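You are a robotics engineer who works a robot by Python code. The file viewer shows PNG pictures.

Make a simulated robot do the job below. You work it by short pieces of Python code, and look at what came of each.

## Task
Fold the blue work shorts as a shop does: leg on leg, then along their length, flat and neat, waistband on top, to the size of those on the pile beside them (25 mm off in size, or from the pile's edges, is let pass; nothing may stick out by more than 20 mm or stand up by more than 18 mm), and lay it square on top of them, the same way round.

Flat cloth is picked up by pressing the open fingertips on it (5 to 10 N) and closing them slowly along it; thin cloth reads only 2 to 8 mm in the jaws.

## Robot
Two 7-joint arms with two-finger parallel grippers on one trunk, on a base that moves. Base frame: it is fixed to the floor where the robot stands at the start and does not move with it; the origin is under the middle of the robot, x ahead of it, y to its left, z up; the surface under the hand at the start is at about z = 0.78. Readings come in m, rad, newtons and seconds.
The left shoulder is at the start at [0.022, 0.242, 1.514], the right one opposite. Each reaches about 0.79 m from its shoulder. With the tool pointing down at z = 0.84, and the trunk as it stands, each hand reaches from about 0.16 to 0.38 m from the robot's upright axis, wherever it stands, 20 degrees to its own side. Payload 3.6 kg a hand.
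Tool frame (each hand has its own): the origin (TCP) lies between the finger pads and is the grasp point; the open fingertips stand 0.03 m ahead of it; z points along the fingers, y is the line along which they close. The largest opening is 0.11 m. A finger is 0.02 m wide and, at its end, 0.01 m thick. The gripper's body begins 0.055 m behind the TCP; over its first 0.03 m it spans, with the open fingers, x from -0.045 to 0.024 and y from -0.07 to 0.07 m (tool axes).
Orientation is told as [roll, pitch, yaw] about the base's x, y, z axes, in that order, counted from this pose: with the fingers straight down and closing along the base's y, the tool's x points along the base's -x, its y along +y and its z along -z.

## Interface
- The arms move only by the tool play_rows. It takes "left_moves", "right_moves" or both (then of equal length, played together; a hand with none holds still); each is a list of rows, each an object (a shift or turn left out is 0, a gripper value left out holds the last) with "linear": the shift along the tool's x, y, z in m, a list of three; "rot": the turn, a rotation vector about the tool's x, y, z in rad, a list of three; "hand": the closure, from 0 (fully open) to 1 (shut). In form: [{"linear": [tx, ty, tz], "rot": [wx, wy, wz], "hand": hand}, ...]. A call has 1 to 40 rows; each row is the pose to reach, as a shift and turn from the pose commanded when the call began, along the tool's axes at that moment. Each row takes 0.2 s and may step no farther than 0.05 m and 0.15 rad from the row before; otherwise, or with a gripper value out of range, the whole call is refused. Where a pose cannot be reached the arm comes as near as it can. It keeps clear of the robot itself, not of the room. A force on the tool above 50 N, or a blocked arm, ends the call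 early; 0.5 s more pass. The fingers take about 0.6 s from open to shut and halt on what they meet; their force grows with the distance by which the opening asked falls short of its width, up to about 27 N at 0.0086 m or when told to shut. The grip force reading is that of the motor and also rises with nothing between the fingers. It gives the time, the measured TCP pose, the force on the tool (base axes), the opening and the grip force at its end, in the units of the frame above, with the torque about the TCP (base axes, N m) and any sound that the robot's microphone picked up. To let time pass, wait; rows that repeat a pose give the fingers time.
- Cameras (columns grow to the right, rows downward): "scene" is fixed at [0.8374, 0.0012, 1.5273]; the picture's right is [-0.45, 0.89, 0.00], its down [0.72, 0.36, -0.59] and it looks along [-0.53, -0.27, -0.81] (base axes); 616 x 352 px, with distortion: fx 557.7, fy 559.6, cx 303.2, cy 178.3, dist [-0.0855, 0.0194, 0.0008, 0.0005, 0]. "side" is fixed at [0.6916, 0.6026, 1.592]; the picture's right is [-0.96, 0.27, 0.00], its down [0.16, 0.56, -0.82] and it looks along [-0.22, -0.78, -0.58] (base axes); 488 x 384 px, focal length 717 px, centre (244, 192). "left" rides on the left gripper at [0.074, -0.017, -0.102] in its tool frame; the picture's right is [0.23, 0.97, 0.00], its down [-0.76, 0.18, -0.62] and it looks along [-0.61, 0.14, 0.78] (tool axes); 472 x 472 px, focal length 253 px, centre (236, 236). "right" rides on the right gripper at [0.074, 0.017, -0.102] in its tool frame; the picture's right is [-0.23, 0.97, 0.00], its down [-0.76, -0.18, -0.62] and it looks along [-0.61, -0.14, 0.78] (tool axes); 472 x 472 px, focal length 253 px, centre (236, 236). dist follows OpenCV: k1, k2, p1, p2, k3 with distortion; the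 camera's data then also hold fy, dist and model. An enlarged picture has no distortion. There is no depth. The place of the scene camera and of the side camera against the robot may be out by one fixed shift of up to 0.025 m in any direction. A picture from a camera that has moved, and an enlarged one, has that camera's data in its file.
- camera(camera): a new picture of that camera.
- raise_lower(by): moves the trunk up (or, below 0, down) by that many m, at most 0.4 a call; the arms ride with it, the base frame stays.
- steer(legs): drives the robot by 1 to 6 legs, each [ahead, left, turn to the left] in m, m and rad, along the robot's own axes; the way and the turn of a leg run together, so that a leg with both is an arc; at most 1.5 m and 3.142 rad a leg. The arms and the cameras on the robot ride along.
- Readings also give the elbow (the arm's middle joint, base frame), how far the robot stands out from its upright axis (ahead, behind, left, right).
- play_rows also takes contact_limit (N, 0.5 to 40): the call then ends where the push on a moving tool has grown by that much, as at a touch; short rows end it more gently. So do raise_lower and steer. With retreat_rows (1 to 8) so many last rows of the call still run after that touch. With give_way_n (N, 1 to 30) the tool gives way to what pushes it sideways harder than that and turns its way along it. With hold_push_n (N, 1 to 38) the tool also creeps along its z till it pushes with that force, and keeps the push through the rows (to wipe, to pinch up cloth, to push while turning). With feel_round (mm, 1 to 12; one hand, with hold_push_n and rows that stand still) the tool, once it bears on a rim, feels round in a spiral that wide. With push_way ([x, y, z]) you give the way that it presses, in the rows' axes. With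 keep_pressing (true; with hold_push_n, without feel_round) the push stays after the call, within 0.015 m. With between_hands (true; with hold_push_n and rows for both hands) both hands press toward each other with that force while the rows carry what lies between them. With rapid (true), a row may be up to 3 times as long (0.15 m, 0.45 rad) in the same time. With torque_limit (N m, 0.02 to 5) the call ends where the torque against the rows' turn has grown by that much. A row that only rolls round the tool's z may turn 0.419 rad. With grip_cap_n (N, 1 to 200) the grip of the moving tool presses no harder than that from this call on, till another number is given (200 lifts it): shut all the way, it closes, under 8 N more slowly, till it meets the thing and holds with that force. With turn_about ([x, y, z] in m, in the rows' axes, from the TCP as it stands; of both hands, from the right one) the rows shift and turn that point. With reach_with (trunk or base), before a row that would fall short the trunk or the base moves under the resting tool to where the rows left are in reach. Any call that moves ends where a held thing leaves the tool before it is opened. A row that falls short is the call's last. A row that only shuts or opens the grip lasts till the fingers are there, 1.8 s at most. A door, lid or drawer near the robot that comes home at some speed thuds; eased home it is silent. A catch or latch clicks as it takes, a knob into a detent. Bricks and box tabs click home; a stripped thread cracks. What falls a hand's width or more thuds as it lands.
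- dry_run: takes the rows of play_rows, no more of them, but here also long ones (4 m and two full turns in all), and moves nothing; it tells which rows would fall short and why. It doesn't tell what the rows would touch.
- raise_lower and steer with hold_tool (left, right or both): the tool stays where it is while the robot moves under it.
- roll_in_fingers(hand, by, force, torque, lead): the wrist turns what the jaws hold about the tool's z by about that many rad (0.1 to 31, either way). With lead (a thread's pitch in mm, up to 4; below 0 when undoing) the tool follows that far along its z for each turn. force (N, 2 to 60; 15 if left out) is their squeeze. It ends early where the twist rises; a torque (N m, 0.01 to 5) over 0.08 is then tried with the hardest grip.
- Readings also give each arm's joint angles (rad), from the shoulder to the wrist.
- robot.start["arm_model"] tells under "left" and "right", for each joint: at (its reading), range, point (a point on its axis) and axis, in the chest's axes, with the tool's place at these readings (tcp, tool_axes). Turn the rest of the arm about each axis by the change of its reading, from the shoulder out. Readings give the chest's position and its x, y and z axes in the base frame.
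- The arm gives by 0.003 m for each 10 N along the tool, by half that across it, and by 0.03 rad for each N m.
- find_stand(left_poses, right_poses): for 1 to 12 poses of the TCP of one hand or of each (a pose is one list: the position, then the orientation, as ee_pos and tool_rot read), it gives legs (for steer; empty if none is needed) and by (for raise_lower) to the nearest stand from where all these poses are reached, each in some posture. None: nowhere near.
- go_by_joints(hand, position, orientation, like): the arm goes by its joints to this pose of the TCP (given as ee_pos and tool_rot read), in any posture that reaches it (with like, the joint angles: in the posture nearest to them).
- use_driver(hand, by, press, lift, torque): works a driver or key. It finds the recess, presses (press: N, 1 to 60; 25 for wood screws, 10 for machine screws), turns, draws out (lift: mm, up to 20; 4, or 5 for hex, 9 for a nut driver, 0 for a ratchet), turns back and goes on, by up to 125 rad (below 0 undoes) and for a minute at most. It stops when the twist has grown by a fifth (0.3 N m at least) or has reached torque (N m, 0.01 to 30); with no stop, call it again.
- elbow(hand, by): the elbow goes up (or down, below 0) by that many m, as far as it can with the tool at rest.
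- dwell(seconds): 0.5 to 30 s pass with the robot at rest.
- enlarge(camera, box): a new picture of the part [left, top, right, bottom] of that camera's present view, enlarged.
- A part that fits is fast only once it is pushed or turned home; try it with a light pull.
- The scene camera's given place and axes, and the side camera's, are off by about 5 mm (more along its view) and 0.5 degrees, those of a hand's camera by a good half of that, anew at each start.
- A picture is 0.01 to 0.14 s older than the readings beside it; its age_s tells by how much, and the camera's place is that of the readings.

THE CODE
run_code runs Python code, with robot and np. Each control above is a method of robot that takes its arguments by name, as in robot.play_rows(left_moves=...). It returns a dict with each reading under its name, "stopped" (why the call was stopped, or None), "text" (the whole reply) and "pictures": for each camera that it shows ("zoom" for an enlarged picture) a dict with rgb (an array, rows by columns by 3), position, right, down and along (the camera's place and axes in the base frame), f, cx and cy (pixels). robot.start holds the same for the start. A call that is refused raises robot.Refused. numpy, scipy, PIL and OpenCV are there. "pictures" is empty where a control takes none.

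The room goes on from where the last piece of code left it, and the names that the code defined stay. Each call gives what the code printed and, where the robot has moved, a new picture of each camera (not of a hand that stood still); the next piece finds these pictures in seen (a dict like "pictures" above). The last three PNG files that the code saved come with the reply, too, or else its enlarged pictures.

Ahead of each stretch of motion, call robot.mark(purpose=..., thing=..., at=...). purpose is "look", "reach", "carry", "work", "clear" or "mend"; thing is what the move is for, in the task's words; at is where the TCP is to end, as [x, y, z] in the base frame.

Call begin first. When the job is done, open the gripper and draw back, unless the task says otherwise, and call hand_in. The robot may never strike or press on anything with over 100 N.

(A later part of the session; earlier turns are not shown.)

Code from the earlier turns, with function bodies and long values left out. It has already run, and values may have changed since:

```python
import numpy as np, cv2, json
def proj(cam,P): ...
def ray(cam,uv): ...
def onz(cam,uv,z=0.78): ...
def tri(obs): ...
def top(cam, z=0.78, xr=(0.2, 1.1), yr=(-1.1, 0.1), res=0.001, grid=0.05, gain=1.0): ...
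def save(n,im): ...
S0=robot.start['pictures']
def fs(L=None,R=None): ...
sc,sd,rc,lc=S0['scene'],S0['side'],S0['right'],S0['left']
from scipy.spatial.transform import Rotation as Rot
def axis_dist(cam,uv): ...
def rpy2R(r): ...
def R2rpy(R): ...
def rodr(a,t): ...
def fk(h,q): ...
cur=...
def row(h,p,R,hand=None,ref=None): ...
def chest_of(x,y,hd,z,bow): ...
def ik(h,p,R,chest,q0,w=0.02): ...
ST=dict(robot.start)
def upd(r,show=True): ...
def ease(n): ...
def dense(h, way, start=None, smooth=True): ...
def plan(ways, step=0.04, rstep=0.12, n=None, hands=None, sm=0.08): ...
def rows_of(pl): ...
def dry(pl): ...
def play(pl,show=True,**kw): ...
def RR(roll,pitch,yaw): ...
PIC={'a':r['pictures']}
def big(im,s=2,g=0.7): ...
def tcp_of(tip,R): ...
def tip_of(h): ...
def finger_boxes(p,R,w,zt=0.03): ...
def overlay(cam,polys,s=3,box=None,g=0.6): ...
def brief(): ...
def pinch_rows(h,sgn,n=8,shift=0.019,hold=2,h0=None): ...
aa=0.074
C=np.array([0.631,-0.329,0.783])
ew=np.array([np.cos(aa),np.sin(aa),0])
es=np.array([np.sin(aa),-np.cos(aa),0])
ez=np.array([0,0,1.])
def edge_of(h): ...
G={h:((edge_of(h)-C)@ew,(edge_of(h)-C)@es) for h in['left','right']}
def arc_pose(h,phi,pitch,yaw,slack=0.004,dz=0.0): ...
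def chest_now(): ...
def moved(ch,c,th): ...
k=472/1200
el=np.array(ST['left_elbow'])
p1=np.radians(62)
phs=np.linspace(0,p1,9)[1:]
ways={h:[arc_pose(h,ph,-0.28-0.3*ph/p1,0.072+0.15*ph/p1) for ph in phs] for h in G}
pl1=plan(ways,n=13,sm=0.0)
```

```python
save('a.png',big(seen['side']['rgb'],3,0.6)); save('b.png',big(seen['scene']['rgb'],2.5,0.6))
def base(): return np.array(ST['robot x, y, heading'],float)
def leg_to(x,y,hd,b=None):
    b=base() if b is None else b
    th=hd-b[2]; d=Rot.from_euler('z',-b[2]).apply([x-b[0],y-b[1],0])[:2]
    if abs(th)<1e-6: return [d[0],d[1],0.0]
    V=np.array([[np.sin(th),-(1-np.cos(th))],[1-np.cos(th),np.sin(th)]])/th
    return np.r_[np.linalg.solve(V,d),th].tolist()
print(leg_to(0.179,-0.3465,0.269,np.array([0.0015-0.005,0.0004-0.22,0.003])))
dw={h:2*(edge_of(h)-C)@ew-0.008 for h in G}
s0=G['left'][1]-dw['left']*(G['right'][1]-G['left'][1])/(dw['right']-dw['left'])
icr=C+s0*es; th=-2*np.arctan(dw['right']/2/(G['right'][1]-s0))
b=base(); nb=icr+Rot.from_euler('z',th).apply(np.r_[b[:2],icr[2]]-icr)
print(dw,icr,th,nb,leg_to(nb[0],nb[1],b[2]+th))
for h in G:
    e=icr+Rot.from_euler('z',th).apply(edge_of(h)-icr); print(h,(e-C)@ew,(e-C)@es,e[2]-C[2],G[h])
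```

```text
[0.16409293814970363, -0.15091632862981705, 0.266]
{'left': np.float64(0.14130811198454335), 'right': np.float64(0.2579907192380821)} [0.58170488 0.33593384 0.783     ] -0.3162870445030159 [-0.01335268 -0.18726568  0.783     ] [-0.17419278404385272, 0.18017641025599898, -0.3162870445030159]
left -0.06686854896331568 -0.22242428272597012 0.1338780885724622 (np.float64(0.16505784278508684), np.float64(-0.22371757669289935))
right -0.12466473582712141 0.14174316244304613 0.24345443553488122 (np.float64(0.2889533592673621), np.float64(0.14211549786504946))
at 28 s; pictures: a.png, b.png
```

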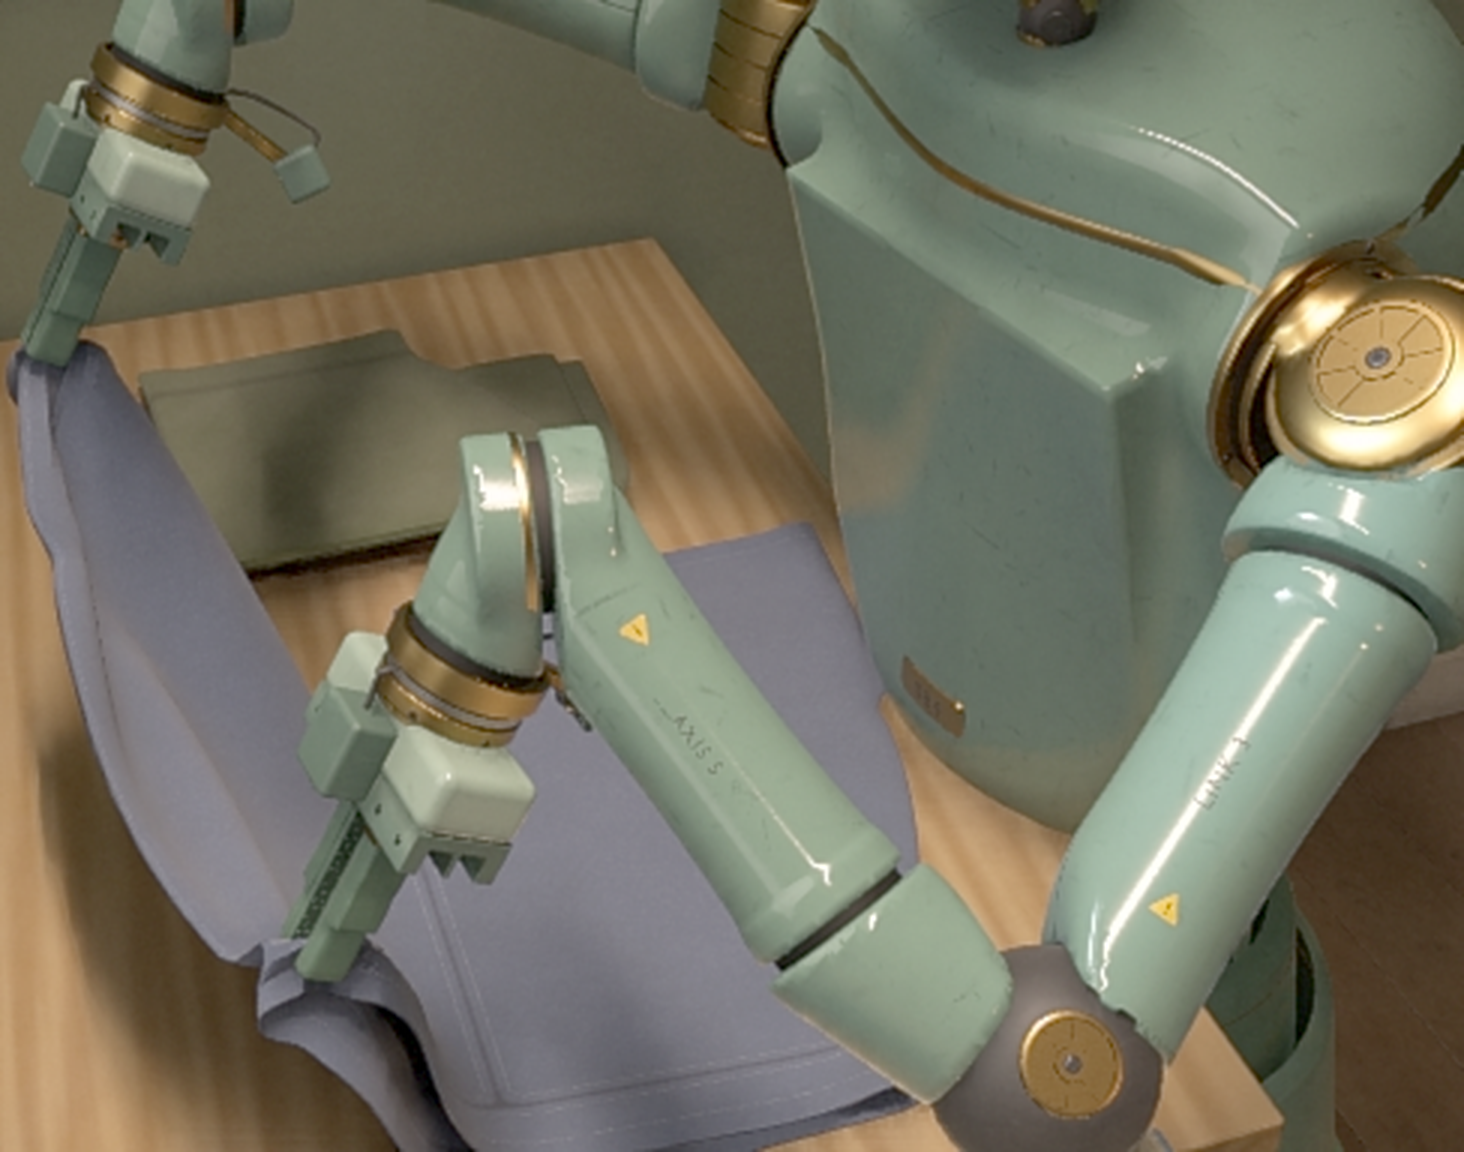

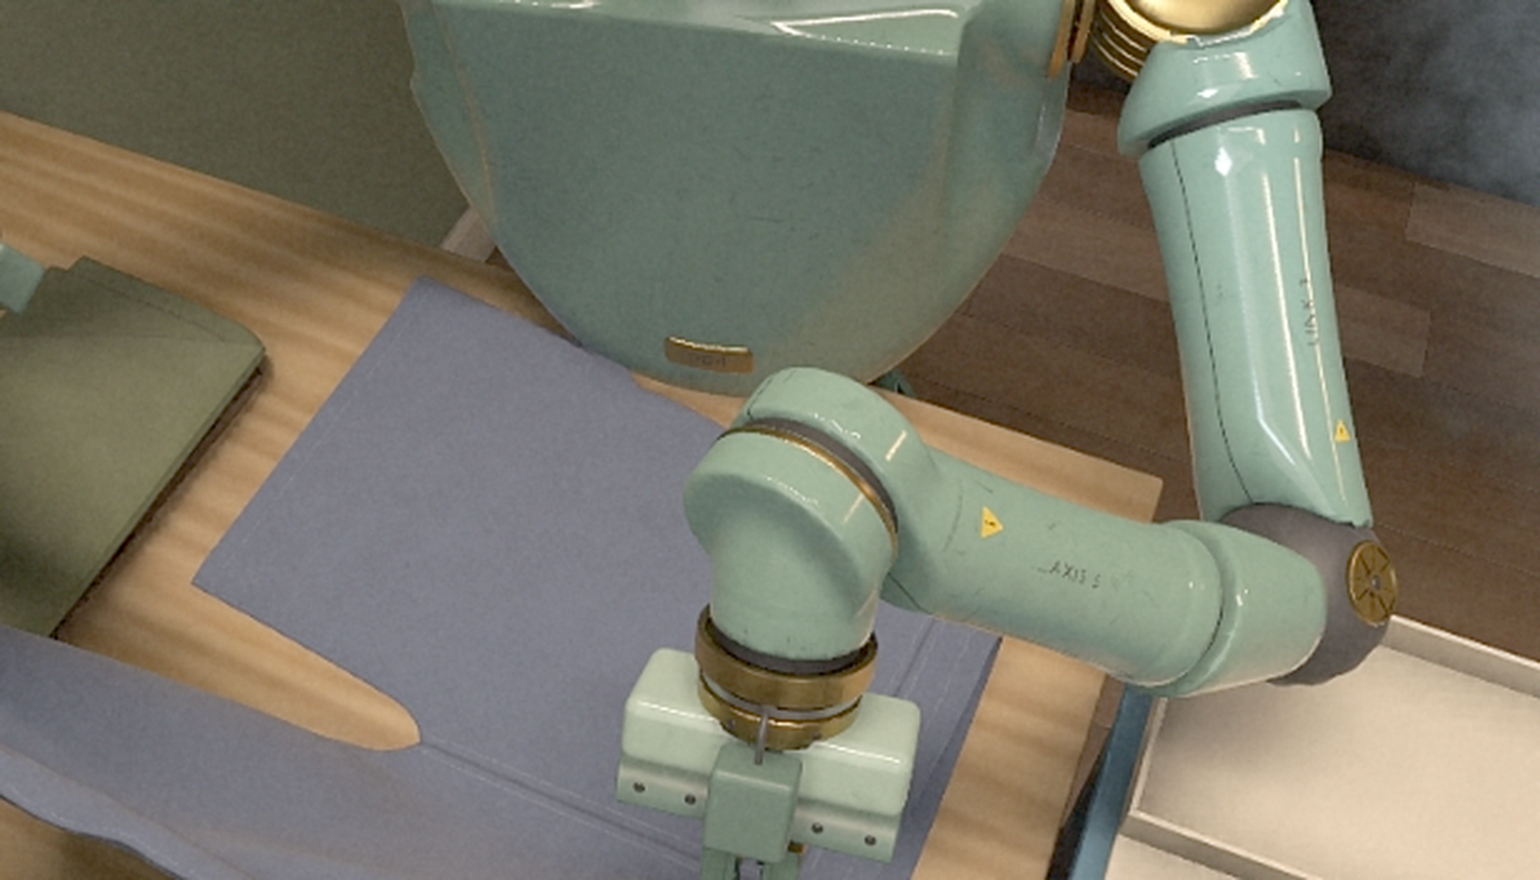

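```python
r=upd(robot.steer(legs=[leg_to(nb[0],nb[1],b[2]+th)]),show=False); brief()
for h in G:
    e=edge_of(h); print(h,(e-C)@ew,(e-C)@es,e[2]-C[2],G[h])
save('a.png',big(r['pictures']['side']['rgb'],3,0.6)) if 'side' in r['pictures'] else None
```

```text
left tip [ 0.557  -0.1134  0.922 ] rot [-0.004, -0.573, -0.093] F [0.8, -0.3, -1.0] w 0.0099 gf 25.2 elbow [0.3551, 0.128, 0.951]
right tip [ 0.5265 -0.4805  1.031 ] rot [-0.004, -0.576, -0.092] F [0.2, 0.4, -0.6] w 0.0027 gf 25.1 elbow [0.239, -0.696, 1.1539]
t 32.5 stopped None base [-0.0165, -0.1897, -0.046]
left -0.06616258413589685 -0.22184913975538428 0.13357029968445044 (np.float64(0.16505784278508684), np.float64(-0.22371757669289935))
right -0.12372744118278017 0.14199130973387208 0.24259402272223995 (np.float64(0.2889533592673621), np.float64(0.14211549786504946))
at 32 s; pictures: scene, right, left, side
```

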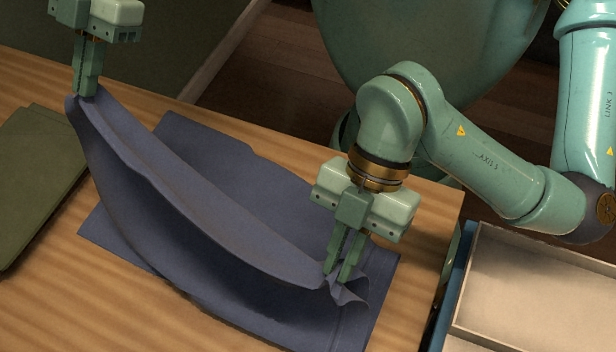

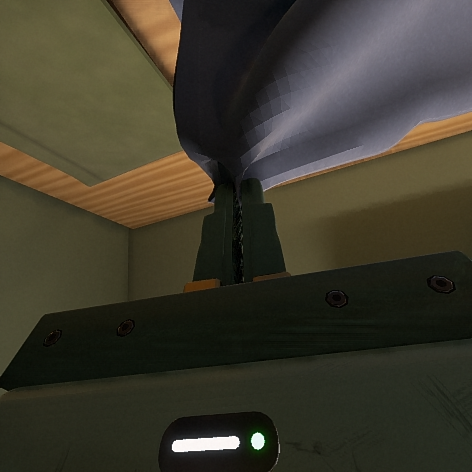

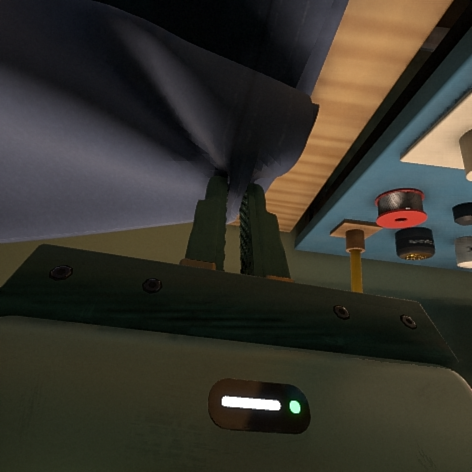

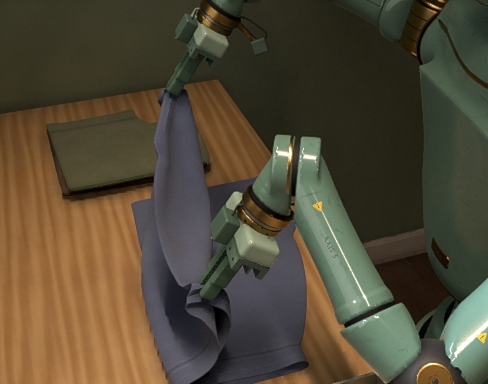

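```python
z=robot.enlarge(camera='side',box=[100,70,330,384])['pictures']['zoom']; save('a.png',big(z['rgb'],3,0.55))
z=robot.enlarge(camera='scene',box=[40,60,430,352])['pictures']['zoom']; save('b.png',big(z['rgb'],2.8,0.55))
```

```text
at 34 s; pictures: a.png, b.png
```

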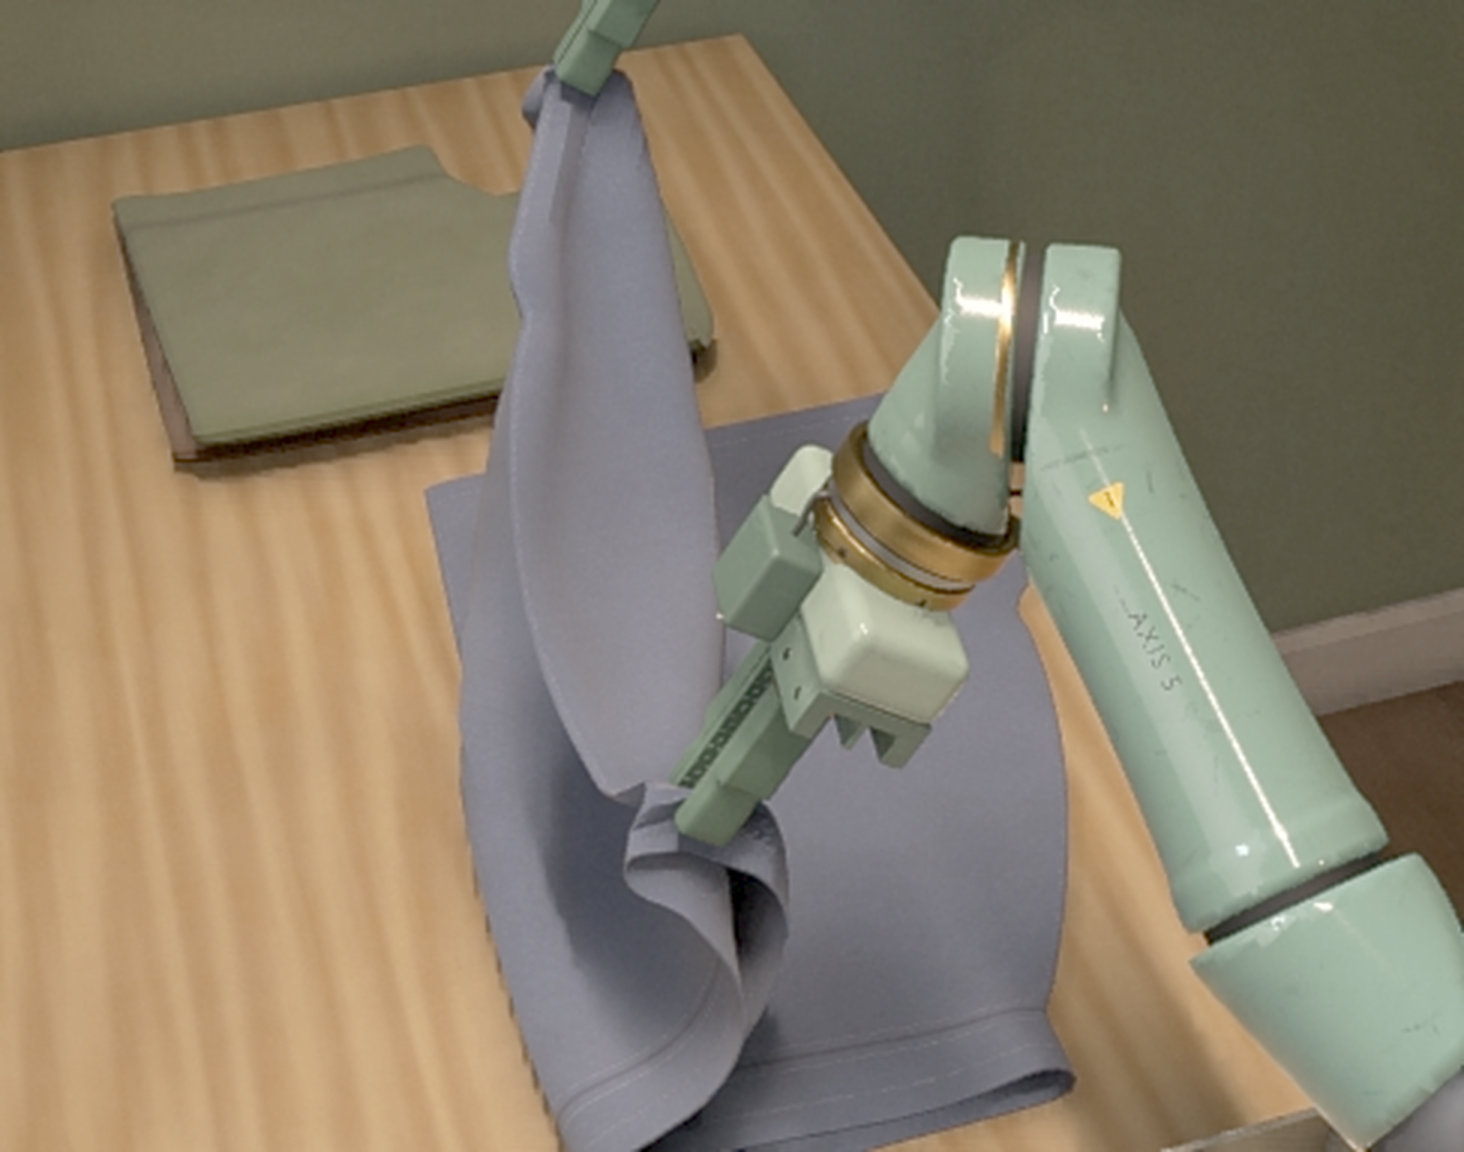

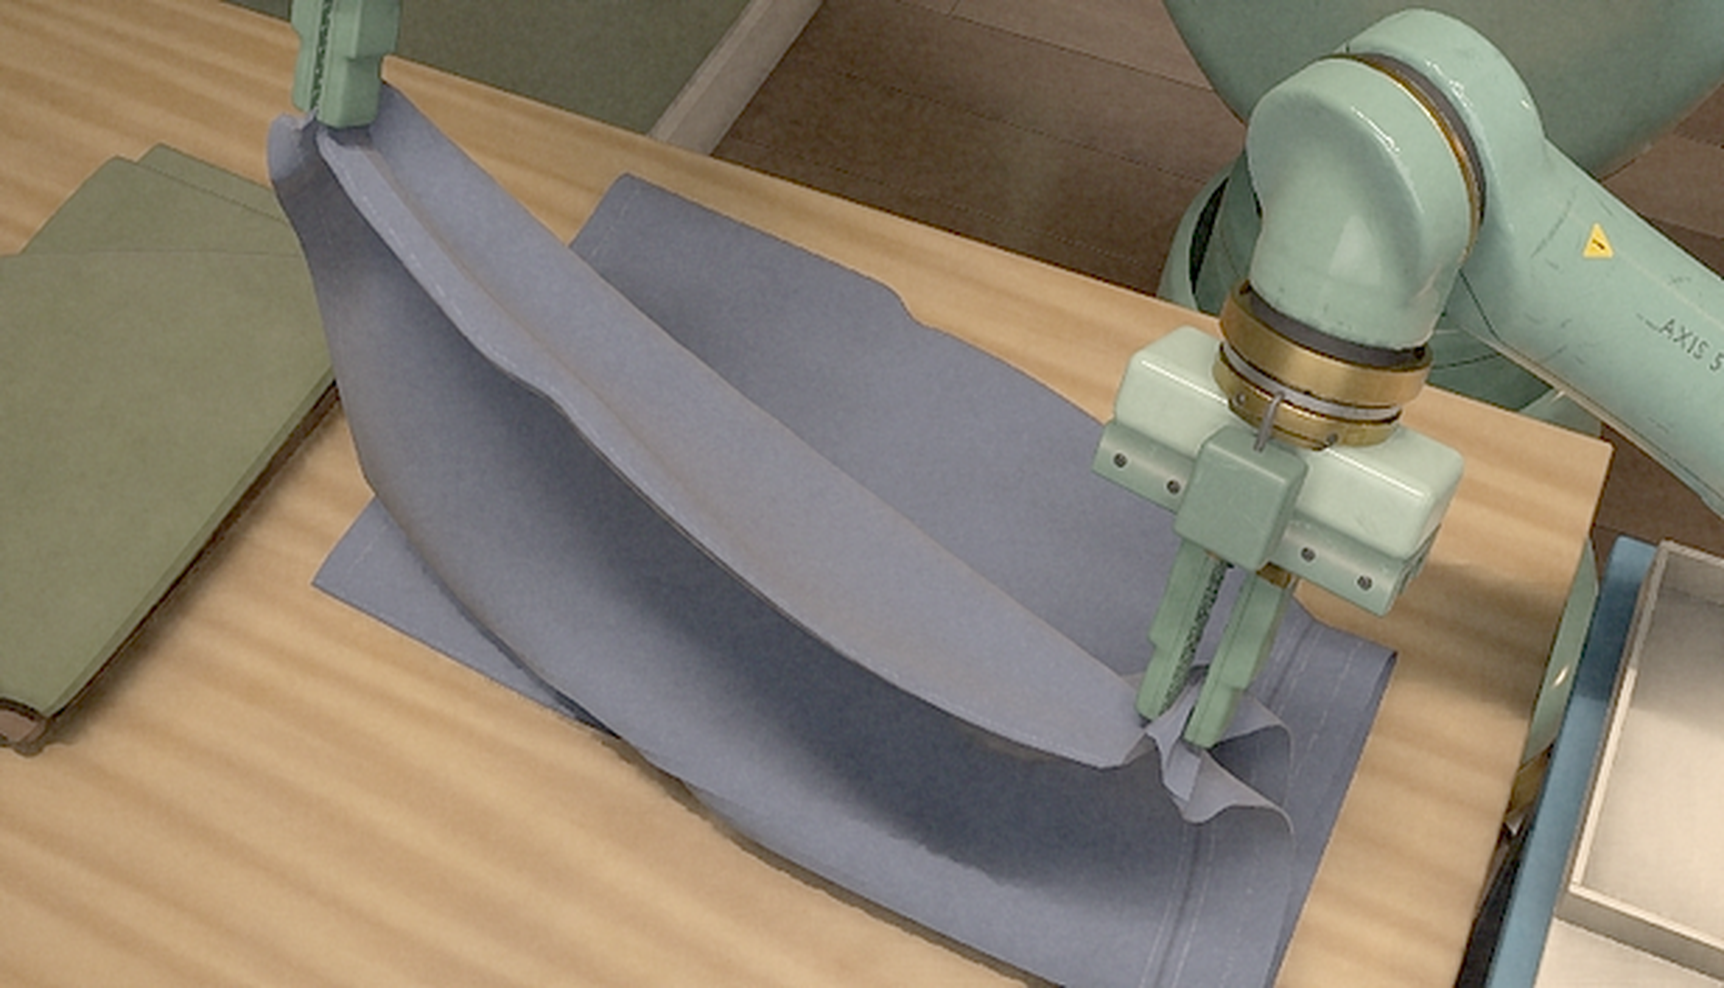

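```python
r=upd(robot.raise_lower(by=0.22,hold_tool='both'),show=False); brief(); print(ST['chest position'],ST['left_joint angles'],ST['right_joint angles'])
def arc_pose2(h,phi,rho,pitch,yaw=0.072):
    L,s=G[h]; R=RR(0,pitch,yaw); e=C+s*es+rho*(np.cos(phi)*ew+np.sin(phi)*ez)
    return e-0.01*R[:,0]-0.03*R[:,2],R
now={h:((edge_of(h)-C)@ew,edge_of(h)[2]-C[2]) for h in G}
end={'right':(np.radians(169),0.275),'left':(np.radians(163),0.152)}
ways={}
for h in G:
    ph0=np.arctan2(now[h][1],now[h][0]); r0=np.hypot(*now[h])
    ways[h]=[arc_pose2(h,ph0+(end[h][0]-ph0)*t,r0+(end[h][1]-r0)*t,-0.575-0.525*t,-0.09+0.162*t) for t in np.linspace(0,1,9)[1:]]
    p,R=ways[h][-1]; print(h,'tip',(p+0.03*R[:,2]).round(3),'cam',(p+R@[0.074,0,-0.102]).round(3))
pl2=plan(ways,n=14,sm=0.0); print(dry(pl2))
for h in G:
    q=np.array(ST[h+'_joint angles'])
    for p,R,_ in pl2[h]: q,e,el=ik(h,p,R,chest_now(),q)
    print(h,q.round(2),e,el.round(3))
```

```text
left tip [ 0.5569 -0.1142  0.9212] rot [-0.005, -0.569, -0.093] F [0.8, -0.1, -1.2] w 0.0099 gf 25.3 elbow [0.2529, 0.121, 1.1158]
right tip [ 0.5262 -0.4802  1.0299] rot [-0.004, -0.576, -0.09] F [0.1, 0.5, -0.8] w 0.0027 gf 24.9 elbow [0.21, -0.669, 1.284]
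t 37.5 stopped None base [-0.0164, -0.1898, -0.046]
[0.0067, -0.1874, 1.3337] [0.775, 0.33, -1.051, 1.463, 0.757, -1.473, 1.342] [1.396, 0.918, -1.662, 1.836, 1.175, -1.269, 1.538]
left tip [ 0.474 -0.116  0.836] cam [ 0.323 -0.127  0.83 ]
right tip [ 0.377 -0.49   0.844] cam [ 0.226 -0.501  0.838]
every row is in reach
left [ 0.41  0.28 -1.26  1.38 -0.37 -1.32  2.07] 7.3574333611488926e-06 [0.156 0.107 1.048]
right [ 0.61  0.98 -1.77  1.75 -0.61 -1.12  2.52] 1.0369911287013013e-05 [ 0.103 -0.677  1.163]
at 38 s; pictures: scene, side
```

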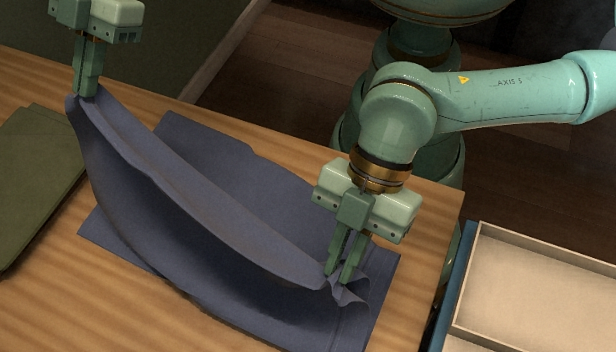

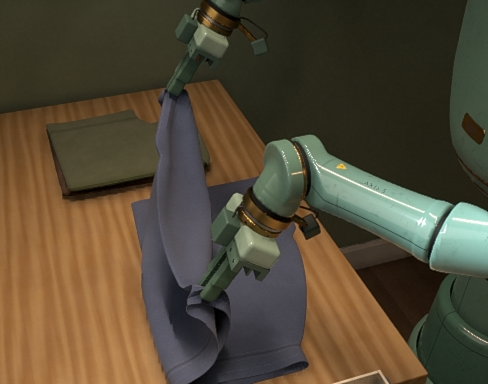

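```python
r=play(pl2,show=False); brief()
z=robot.enlarge(camera='side',box=[110,140,380,384])['pictures']['zoom']; save('a.png',big(z['rgb'],2.6,0.55))
z=robot.enlarge(camera='scene',box=[40,40,460,352])['pictures']['zoom']; save('b.png',big(z['rgb'],2.6,0.55))
```

```text
left tip [ 0.474  -0.1162  0.8373] rot [0.005, -1.105, 0.07] F [1.7, -0.4, -1.6] w 0.0099 gf 25.3 elbow [0.153, 0.1049, 1.0489]
right tip [ 0.3767 -0.4899  0.8452] rot [0.002, -1.101, 0.073] F [0.4, 0.9, 0.0] w 0.0027 gf 25.2 elbow [0.102, -0.677, 1.164]
t 40.9 stopped None base [-0.0164, -0.1898, -0.046]
at 41 s; pictures: scene, right, left, side, a.png, b.png
```

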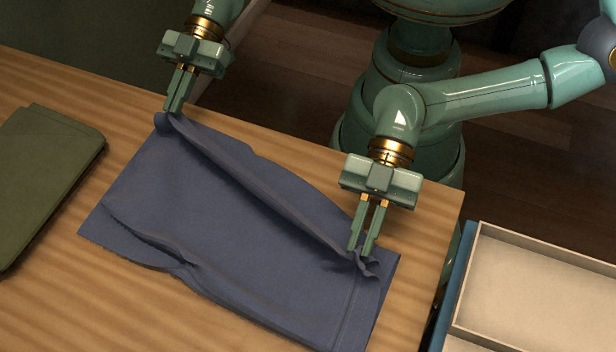

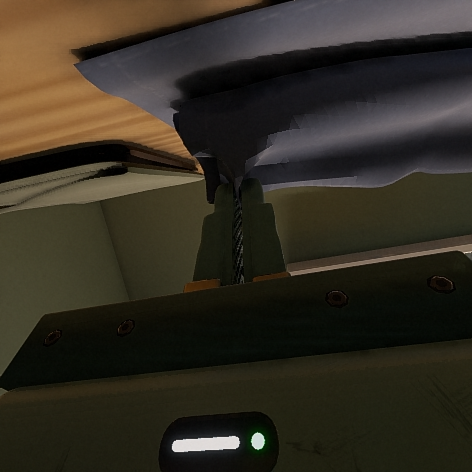

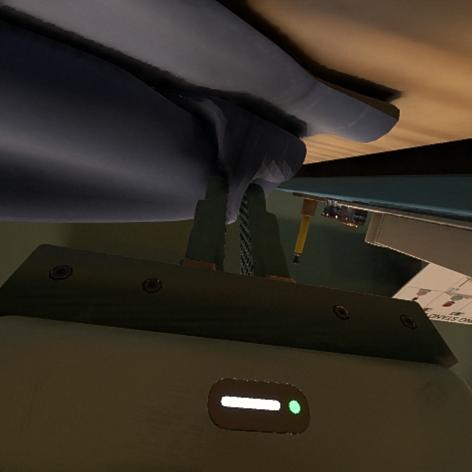

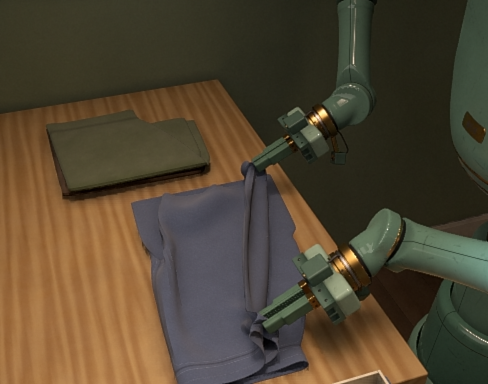

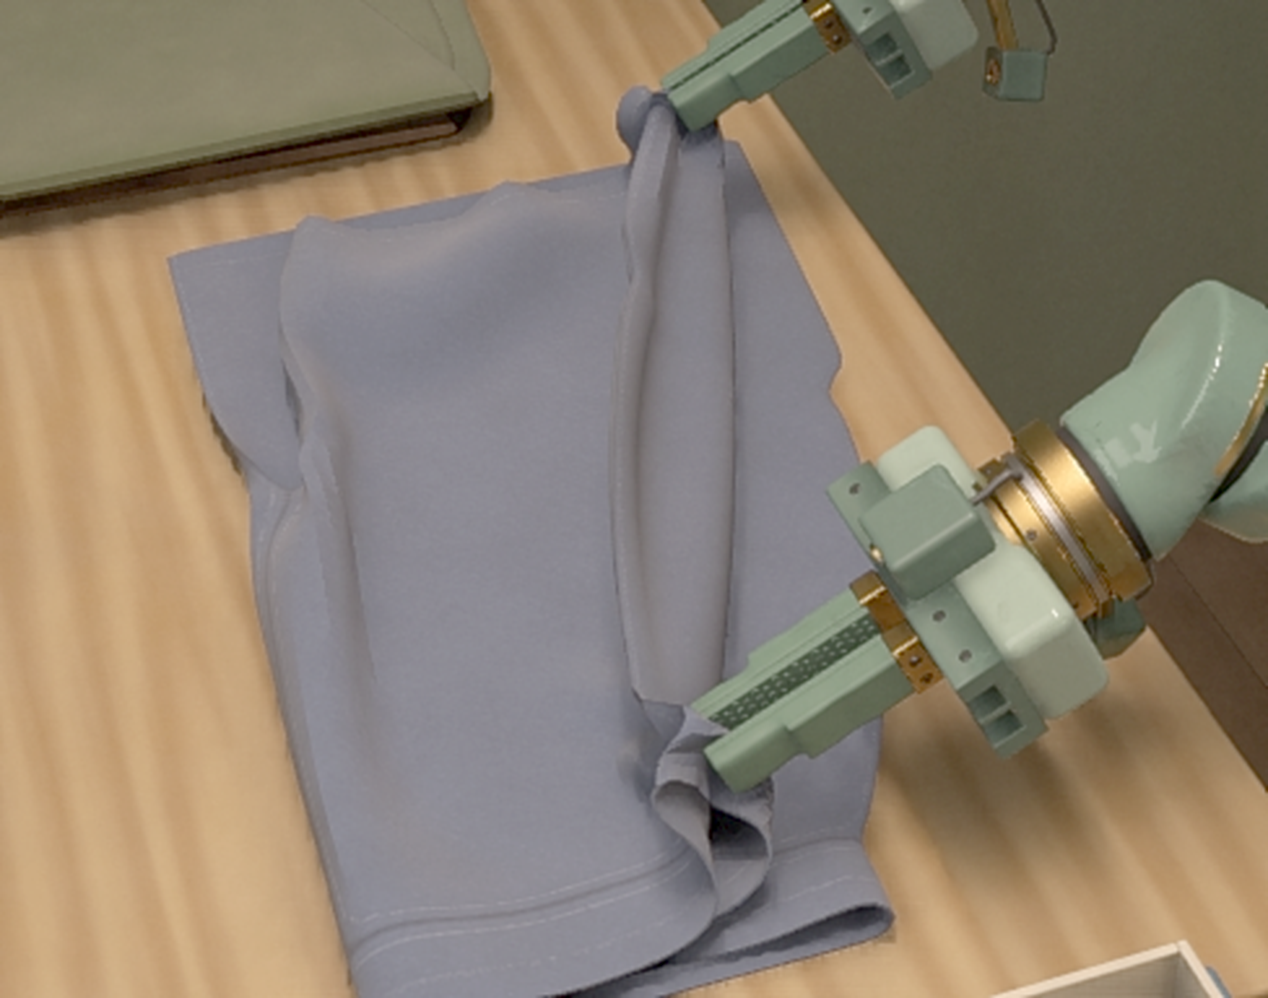

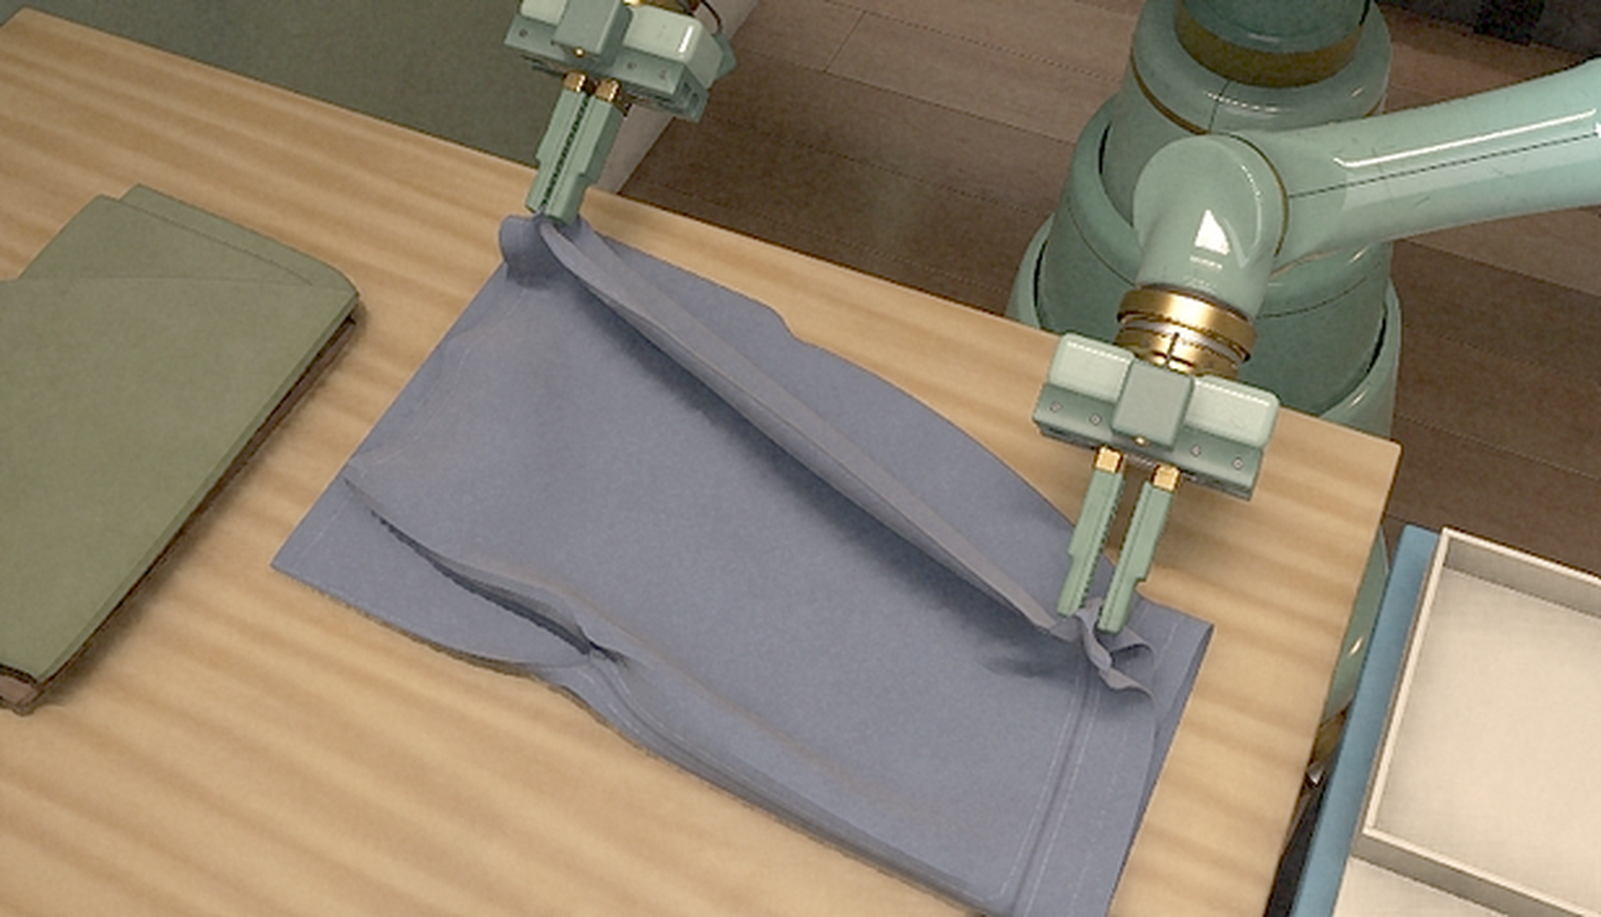

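```python
PIC['e']=dict(seen)
za=robot.enlarge(camera='side',box=[120,160,230,280])['pictures']['zoom']; save('a.png',big(za['rgb'],2.4,0.55))
zb=robot.enlarge(camera='scene',box=[70,170,240,310])['pictures']['zoom']; save('b.png',big(zb['rgb'],2.4,0.55))
def contour(cam,z,xr,yr,res):
    im=top(cam,z=z,xr=xr,yr=yr,res=res,grid=0).astype(int)
    m=((im[...,2]>im[...,0])&(im[...,2]>im[...,1]+3)).astype(np.uint8)
    m=cv2.morphologyEx(m,cv2.MORPH_OPEN,np.ones((5,5)))
    cs,_=cv2.findContours(m,cv2.RETR_EXTERNAL,cv2.CHAIN_APPROX_NONE); return max(cs,key=len)
xr,yr=(0.28,0.72),(-0.62,0.0)
ims=[]
for k in['scene','side']:
    im=top(seen[k],z=0.786,xr=xr,yr=yr,res=0.0007,grid=0.05,gain=1.7).copy()
    cv2.drawContours(im,[contour(S0[k],0.786,xr,yr,0.0007)],-1,(255,0,0),1); ims.append(im)
save('c.png',np.vstack(ims))
```

```text
at 41 s; pictures: a.png, b.png, c.png
```

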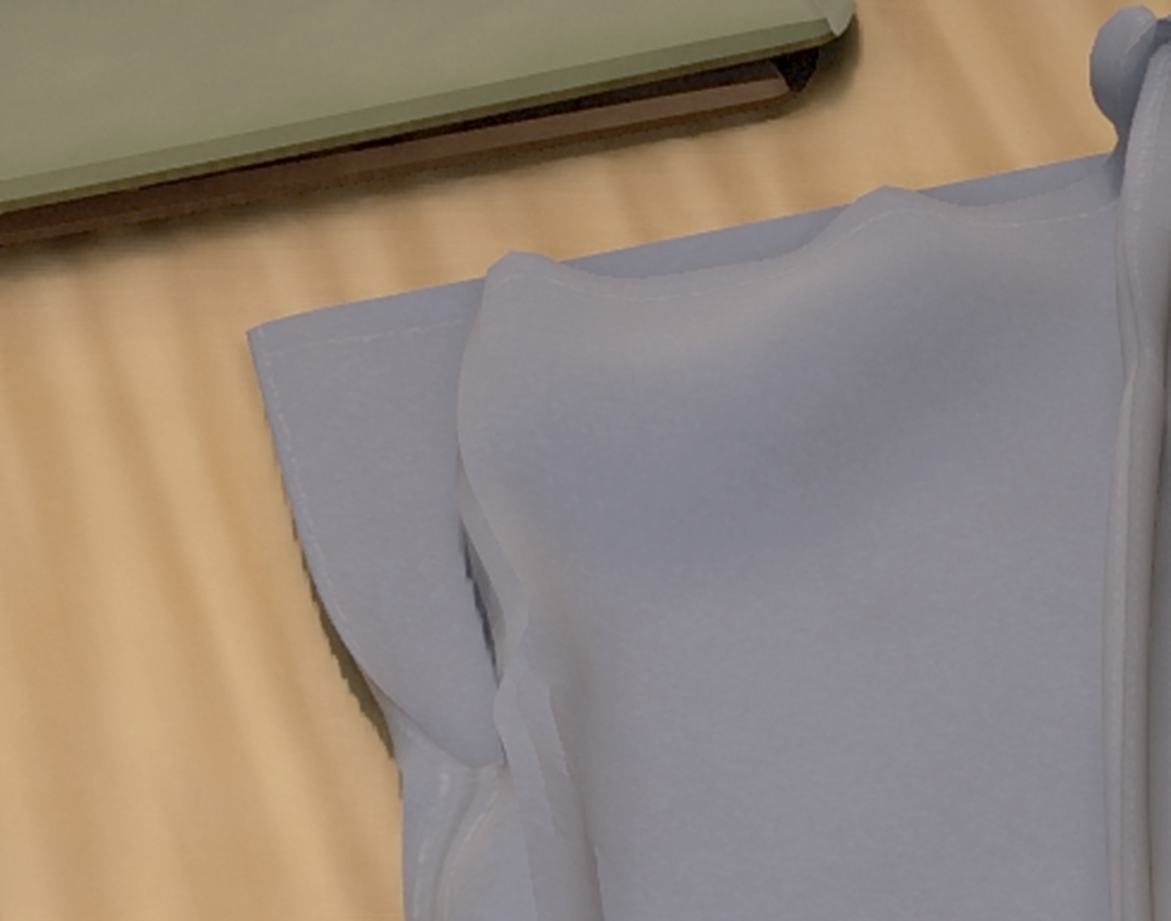

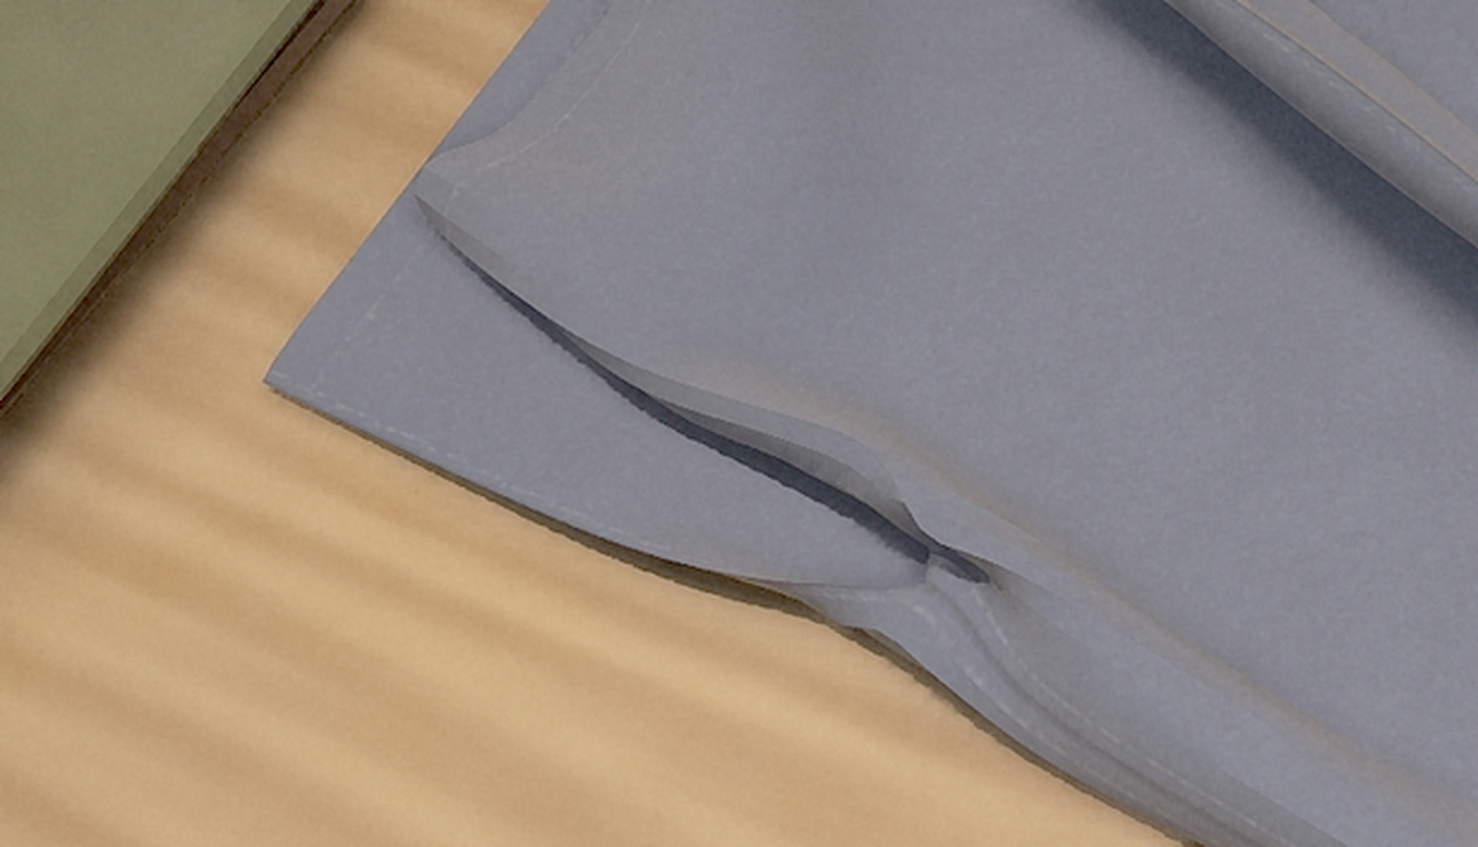

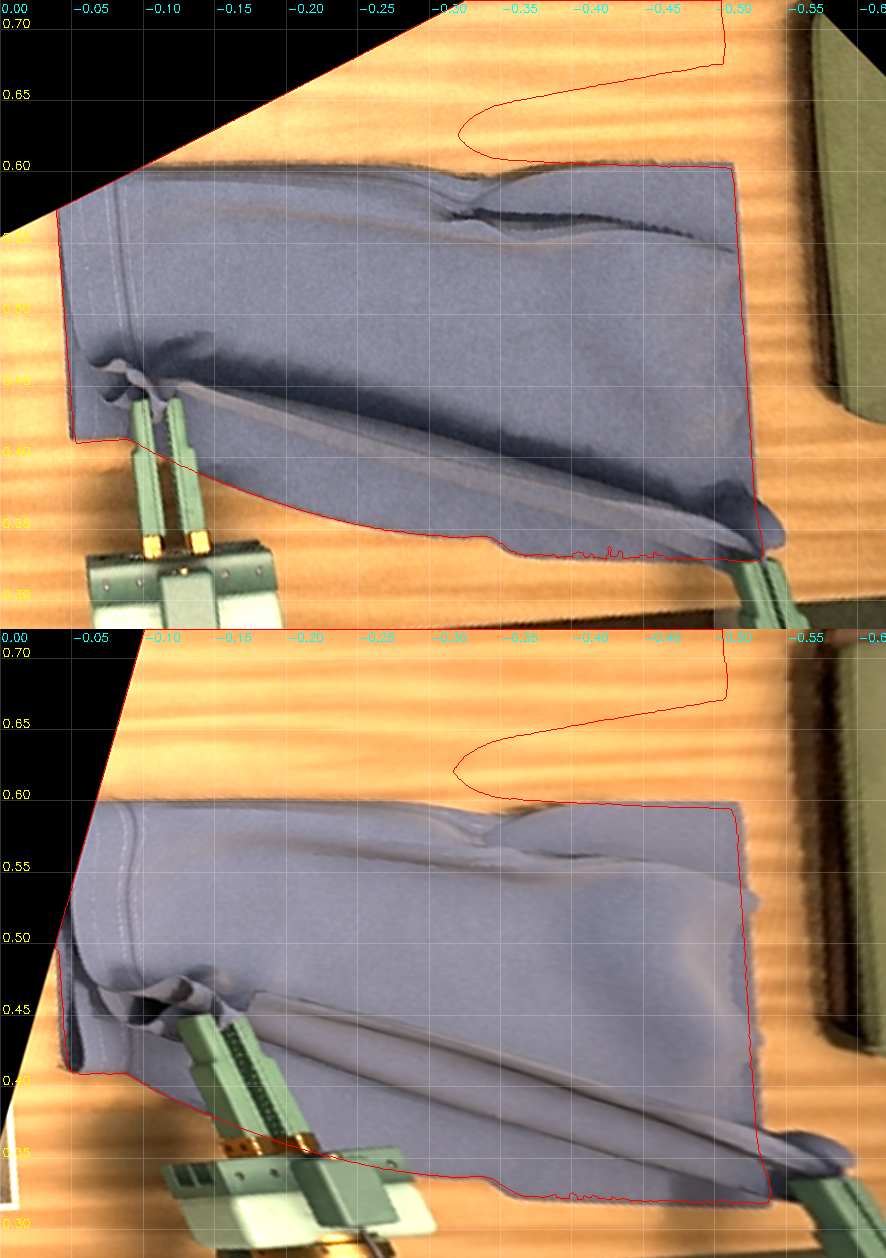

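```python
def dh_pose(h,d,hh,pitch,yaw=0.072,ds=0.0):
    L,s=G[h]; R=RR(0,pitch,yaw); e=C+(s+ds)*es-d*ew+hh*ez
    return e-0.01*R[:,0]-0.03*R[:,2],R
def dh_now(h):
    e=edge_of(h); return np.array([-(e-C)@ew,e[2]-C[2]])
topdh={'right':np.array([0.0,0.296]),'left':np.array([0.0,0.170])}
ways={}
for h in G:
    a=dh_now(h); print(h,a)
    ways[h]=[dh_pose(h,*(a+(topdh[h]-a)*t),-1.1-0.38*t**1.5) for t in np.linspace(0,1,9)[1:]]
    print([round((p+R@[0.074,0,-0.102])[2],3) for p,R in ways[h]])
pl3=plan(ways,n=13,sm=0.0); print(dry(pl3))
for h in G:
    q=np.array(ST[h+'_joint angles'])
    for p,R,_ in pl3[h]: q,e,el=ik(h,p,R,chest_now(),q); print(h,q.round(2),round(e,4),el.round(3))
```

```text
left [0.14529962 0.04539149]
[np.float64(0.844), np.float64(0.855), np.float64(0.865), np.float64(0.874), np.float64(0.882), np.float64(0.889), np.float64(0.895), np.float64(0.901)]
right [0.27005181 0.05330228]
[np.float64(0.867), np.float64(0.893), np.float64(0.917), np.float64(0.941), np.float64(0.963), np.float64(0.985), np.float64(1.006), np.float64(1.027)]
every row is in reach
left [ 0.41  0.27 -1.24  1.38 -0.38 -1.31  2.06] 0.0001 [0.156 0.105 1.05 ]
left [ 0.42  0.28 -1.23  1.39 -0.36 -1.31  2.04] 0.0 [0.161 0.106 1.052]
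left [ 0.44  0.28 -1.23  1.39 -0.36 -1.31  2.03] 0.0 [0.166 0.107 1.055]
left [ 0.46  0.28 -1.22  1.39 -0.35 -1.3   2.02] 0.0 [0.172 0.107 1.058]
left [ 0.49  0.28 -1.22  1.38 -0.36 -1.29  2.02] 0.0 [0.18  0.107 1.061]
left [ 0.51  0.28 -1.22  1.37 -0.38 -1.28  2.03] 0.0 [0.187 0.106 1.065]
left [ 0.54  0.27 -1.22  1.35 -0.41 -1.27  2.04] 0.0 [0.195 0.104 1.069]
left [ 0.57  0.27 -1.22  1.32 -0.45 -1.26  2.06] 0.0 [0.202 0.102 1.073]
left [ 0.6   0.26 -1.22  1.29 -0.48 -1.24  2.09] 0.0 [0.209 0.099 1.077]
left [ 0.62  0.25 -1.22  1.25 -0.53 -1.23  2.12] 0.0 [0.215 0.096 1.081]
left [ 0.64  0.24 -1.23  1.22 -0.56 -1.22  2.15] 0.0 [0.221 0.093 1.084]
left [ 0.66  0.23 -1.23  1.19 -0.59 -1.22  2.18] 0.0 [0.225 0.09  1.087]
left [ 0.67  0.23 -1.24  1.17 -0.62 -1.21  2.2 ] 0.0 [0.228 0.088 1.089]
right [ 0.63  0.98 -1.76  1.76 -0.6  -1.11  2.5 ] 0.0 [ 0.106 -0.678  1.168]
right [ 0.67  0.99 -1.75  1.78 -0.56 -1.09  2.46] 0.0 [ 0.111 -0.68   1.173]
right [ 0.71  1.   -1.74  1.8  -0.52 -1.07  2.41] 0.0 [ 0.117 -0.682  1.18 ]
right [ 0.76  1.   -1.73  1.82 -0.47 -1.04  2.36] 0.0 [ 0.125 -0.683  1.187]
right [ 0.82  1.   -1.71  1.82 -0.43 -1.02  2.32] 0.0 [ 0.134 -0.682  1.194]
right [ 0.88  0.99 -1.69  1.81 -0.4  -0.99  2.29] 0.0 [ 0.145 -0.681  1.2  ]
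right [ 0.93  0.97 -1.67  1.79 -0.38 -0.97  2.26] 0.0 [ 0.156 -0.678  1.206]
right [ 0.98  0.95 -1.65  1.76 -0.37 -0.94  2.24] 0.0 [ 0.167 -0.673  1.211]
right [ 1.03  0.92 -1.63  1.71 -0.37 -0.91  2.23] 0.0 [ 0.179 -0.668  1.215]
right [ 1.06  0.89 -1.61  1.66 -0.38 -0.88  2.23] 0.0 [ 0.189 -0.661  1.218]
right [ 1.09  0.86 -1.6   1.61 -0.4  -0.86  2.24] 0.0 [ 0.199 -0.655  1.22 ]
right [ 1.11  0.83 -1.59  1.57 -0.42 -0.84  2.25] 0.0 [ 0.206 -0.65   1.221]
right [ 1.12  0.81 -1.58  1.54 -0.44 -0.83  2.26] 0.0 [ 0.211 -0.646  1.223]
at 41 s; pictures: scene, side
```

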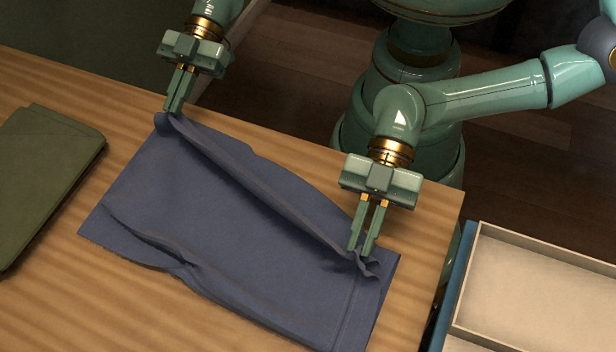

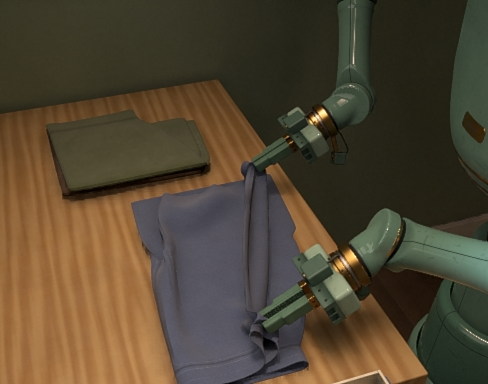

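```python
robot.mark(purpose='mend',thing='far leg of the blue work shorts, laid too far',at=pl3['right'][-1][0].tolist())
r=play(pl3,show=False); brief()
def look2(b1=[90,60,380,384],b2=[0,40,460,352]):
    z=robot.enlarge(camera='side',box=b1)['pictures']['zoom']; save('a.png',big(z['rgb'],2.6,0.55))
    z=robot.enlarge(camera='scene',box=b2)['pictures']['zoom']; save('b.png',big(z['rgb'],2.6,0.55))
look2()
```

```text
left tip [ 0.6164 -0.1055  0.9624] rot [-0.01, -1.482, 0.08] F [2.9, 0.4, -2.7] w 0.0079 gf 20.3 elbow [0.229, 0.0888, 1.09]
right tip [ 0.6434 -0.4719  1.0885] rot [-0.005, -1.482, 0.074] F [0.0, 0.8, -1.3] w 0.0027 gf 25.1 elbow [0.2109, -0.6459, 1.2231]
t 44.5 stopped None base [-0.0164, -0.1898, -0.046]
at 45 s; pictures: scene, right, left, side, a.png, b.png
```

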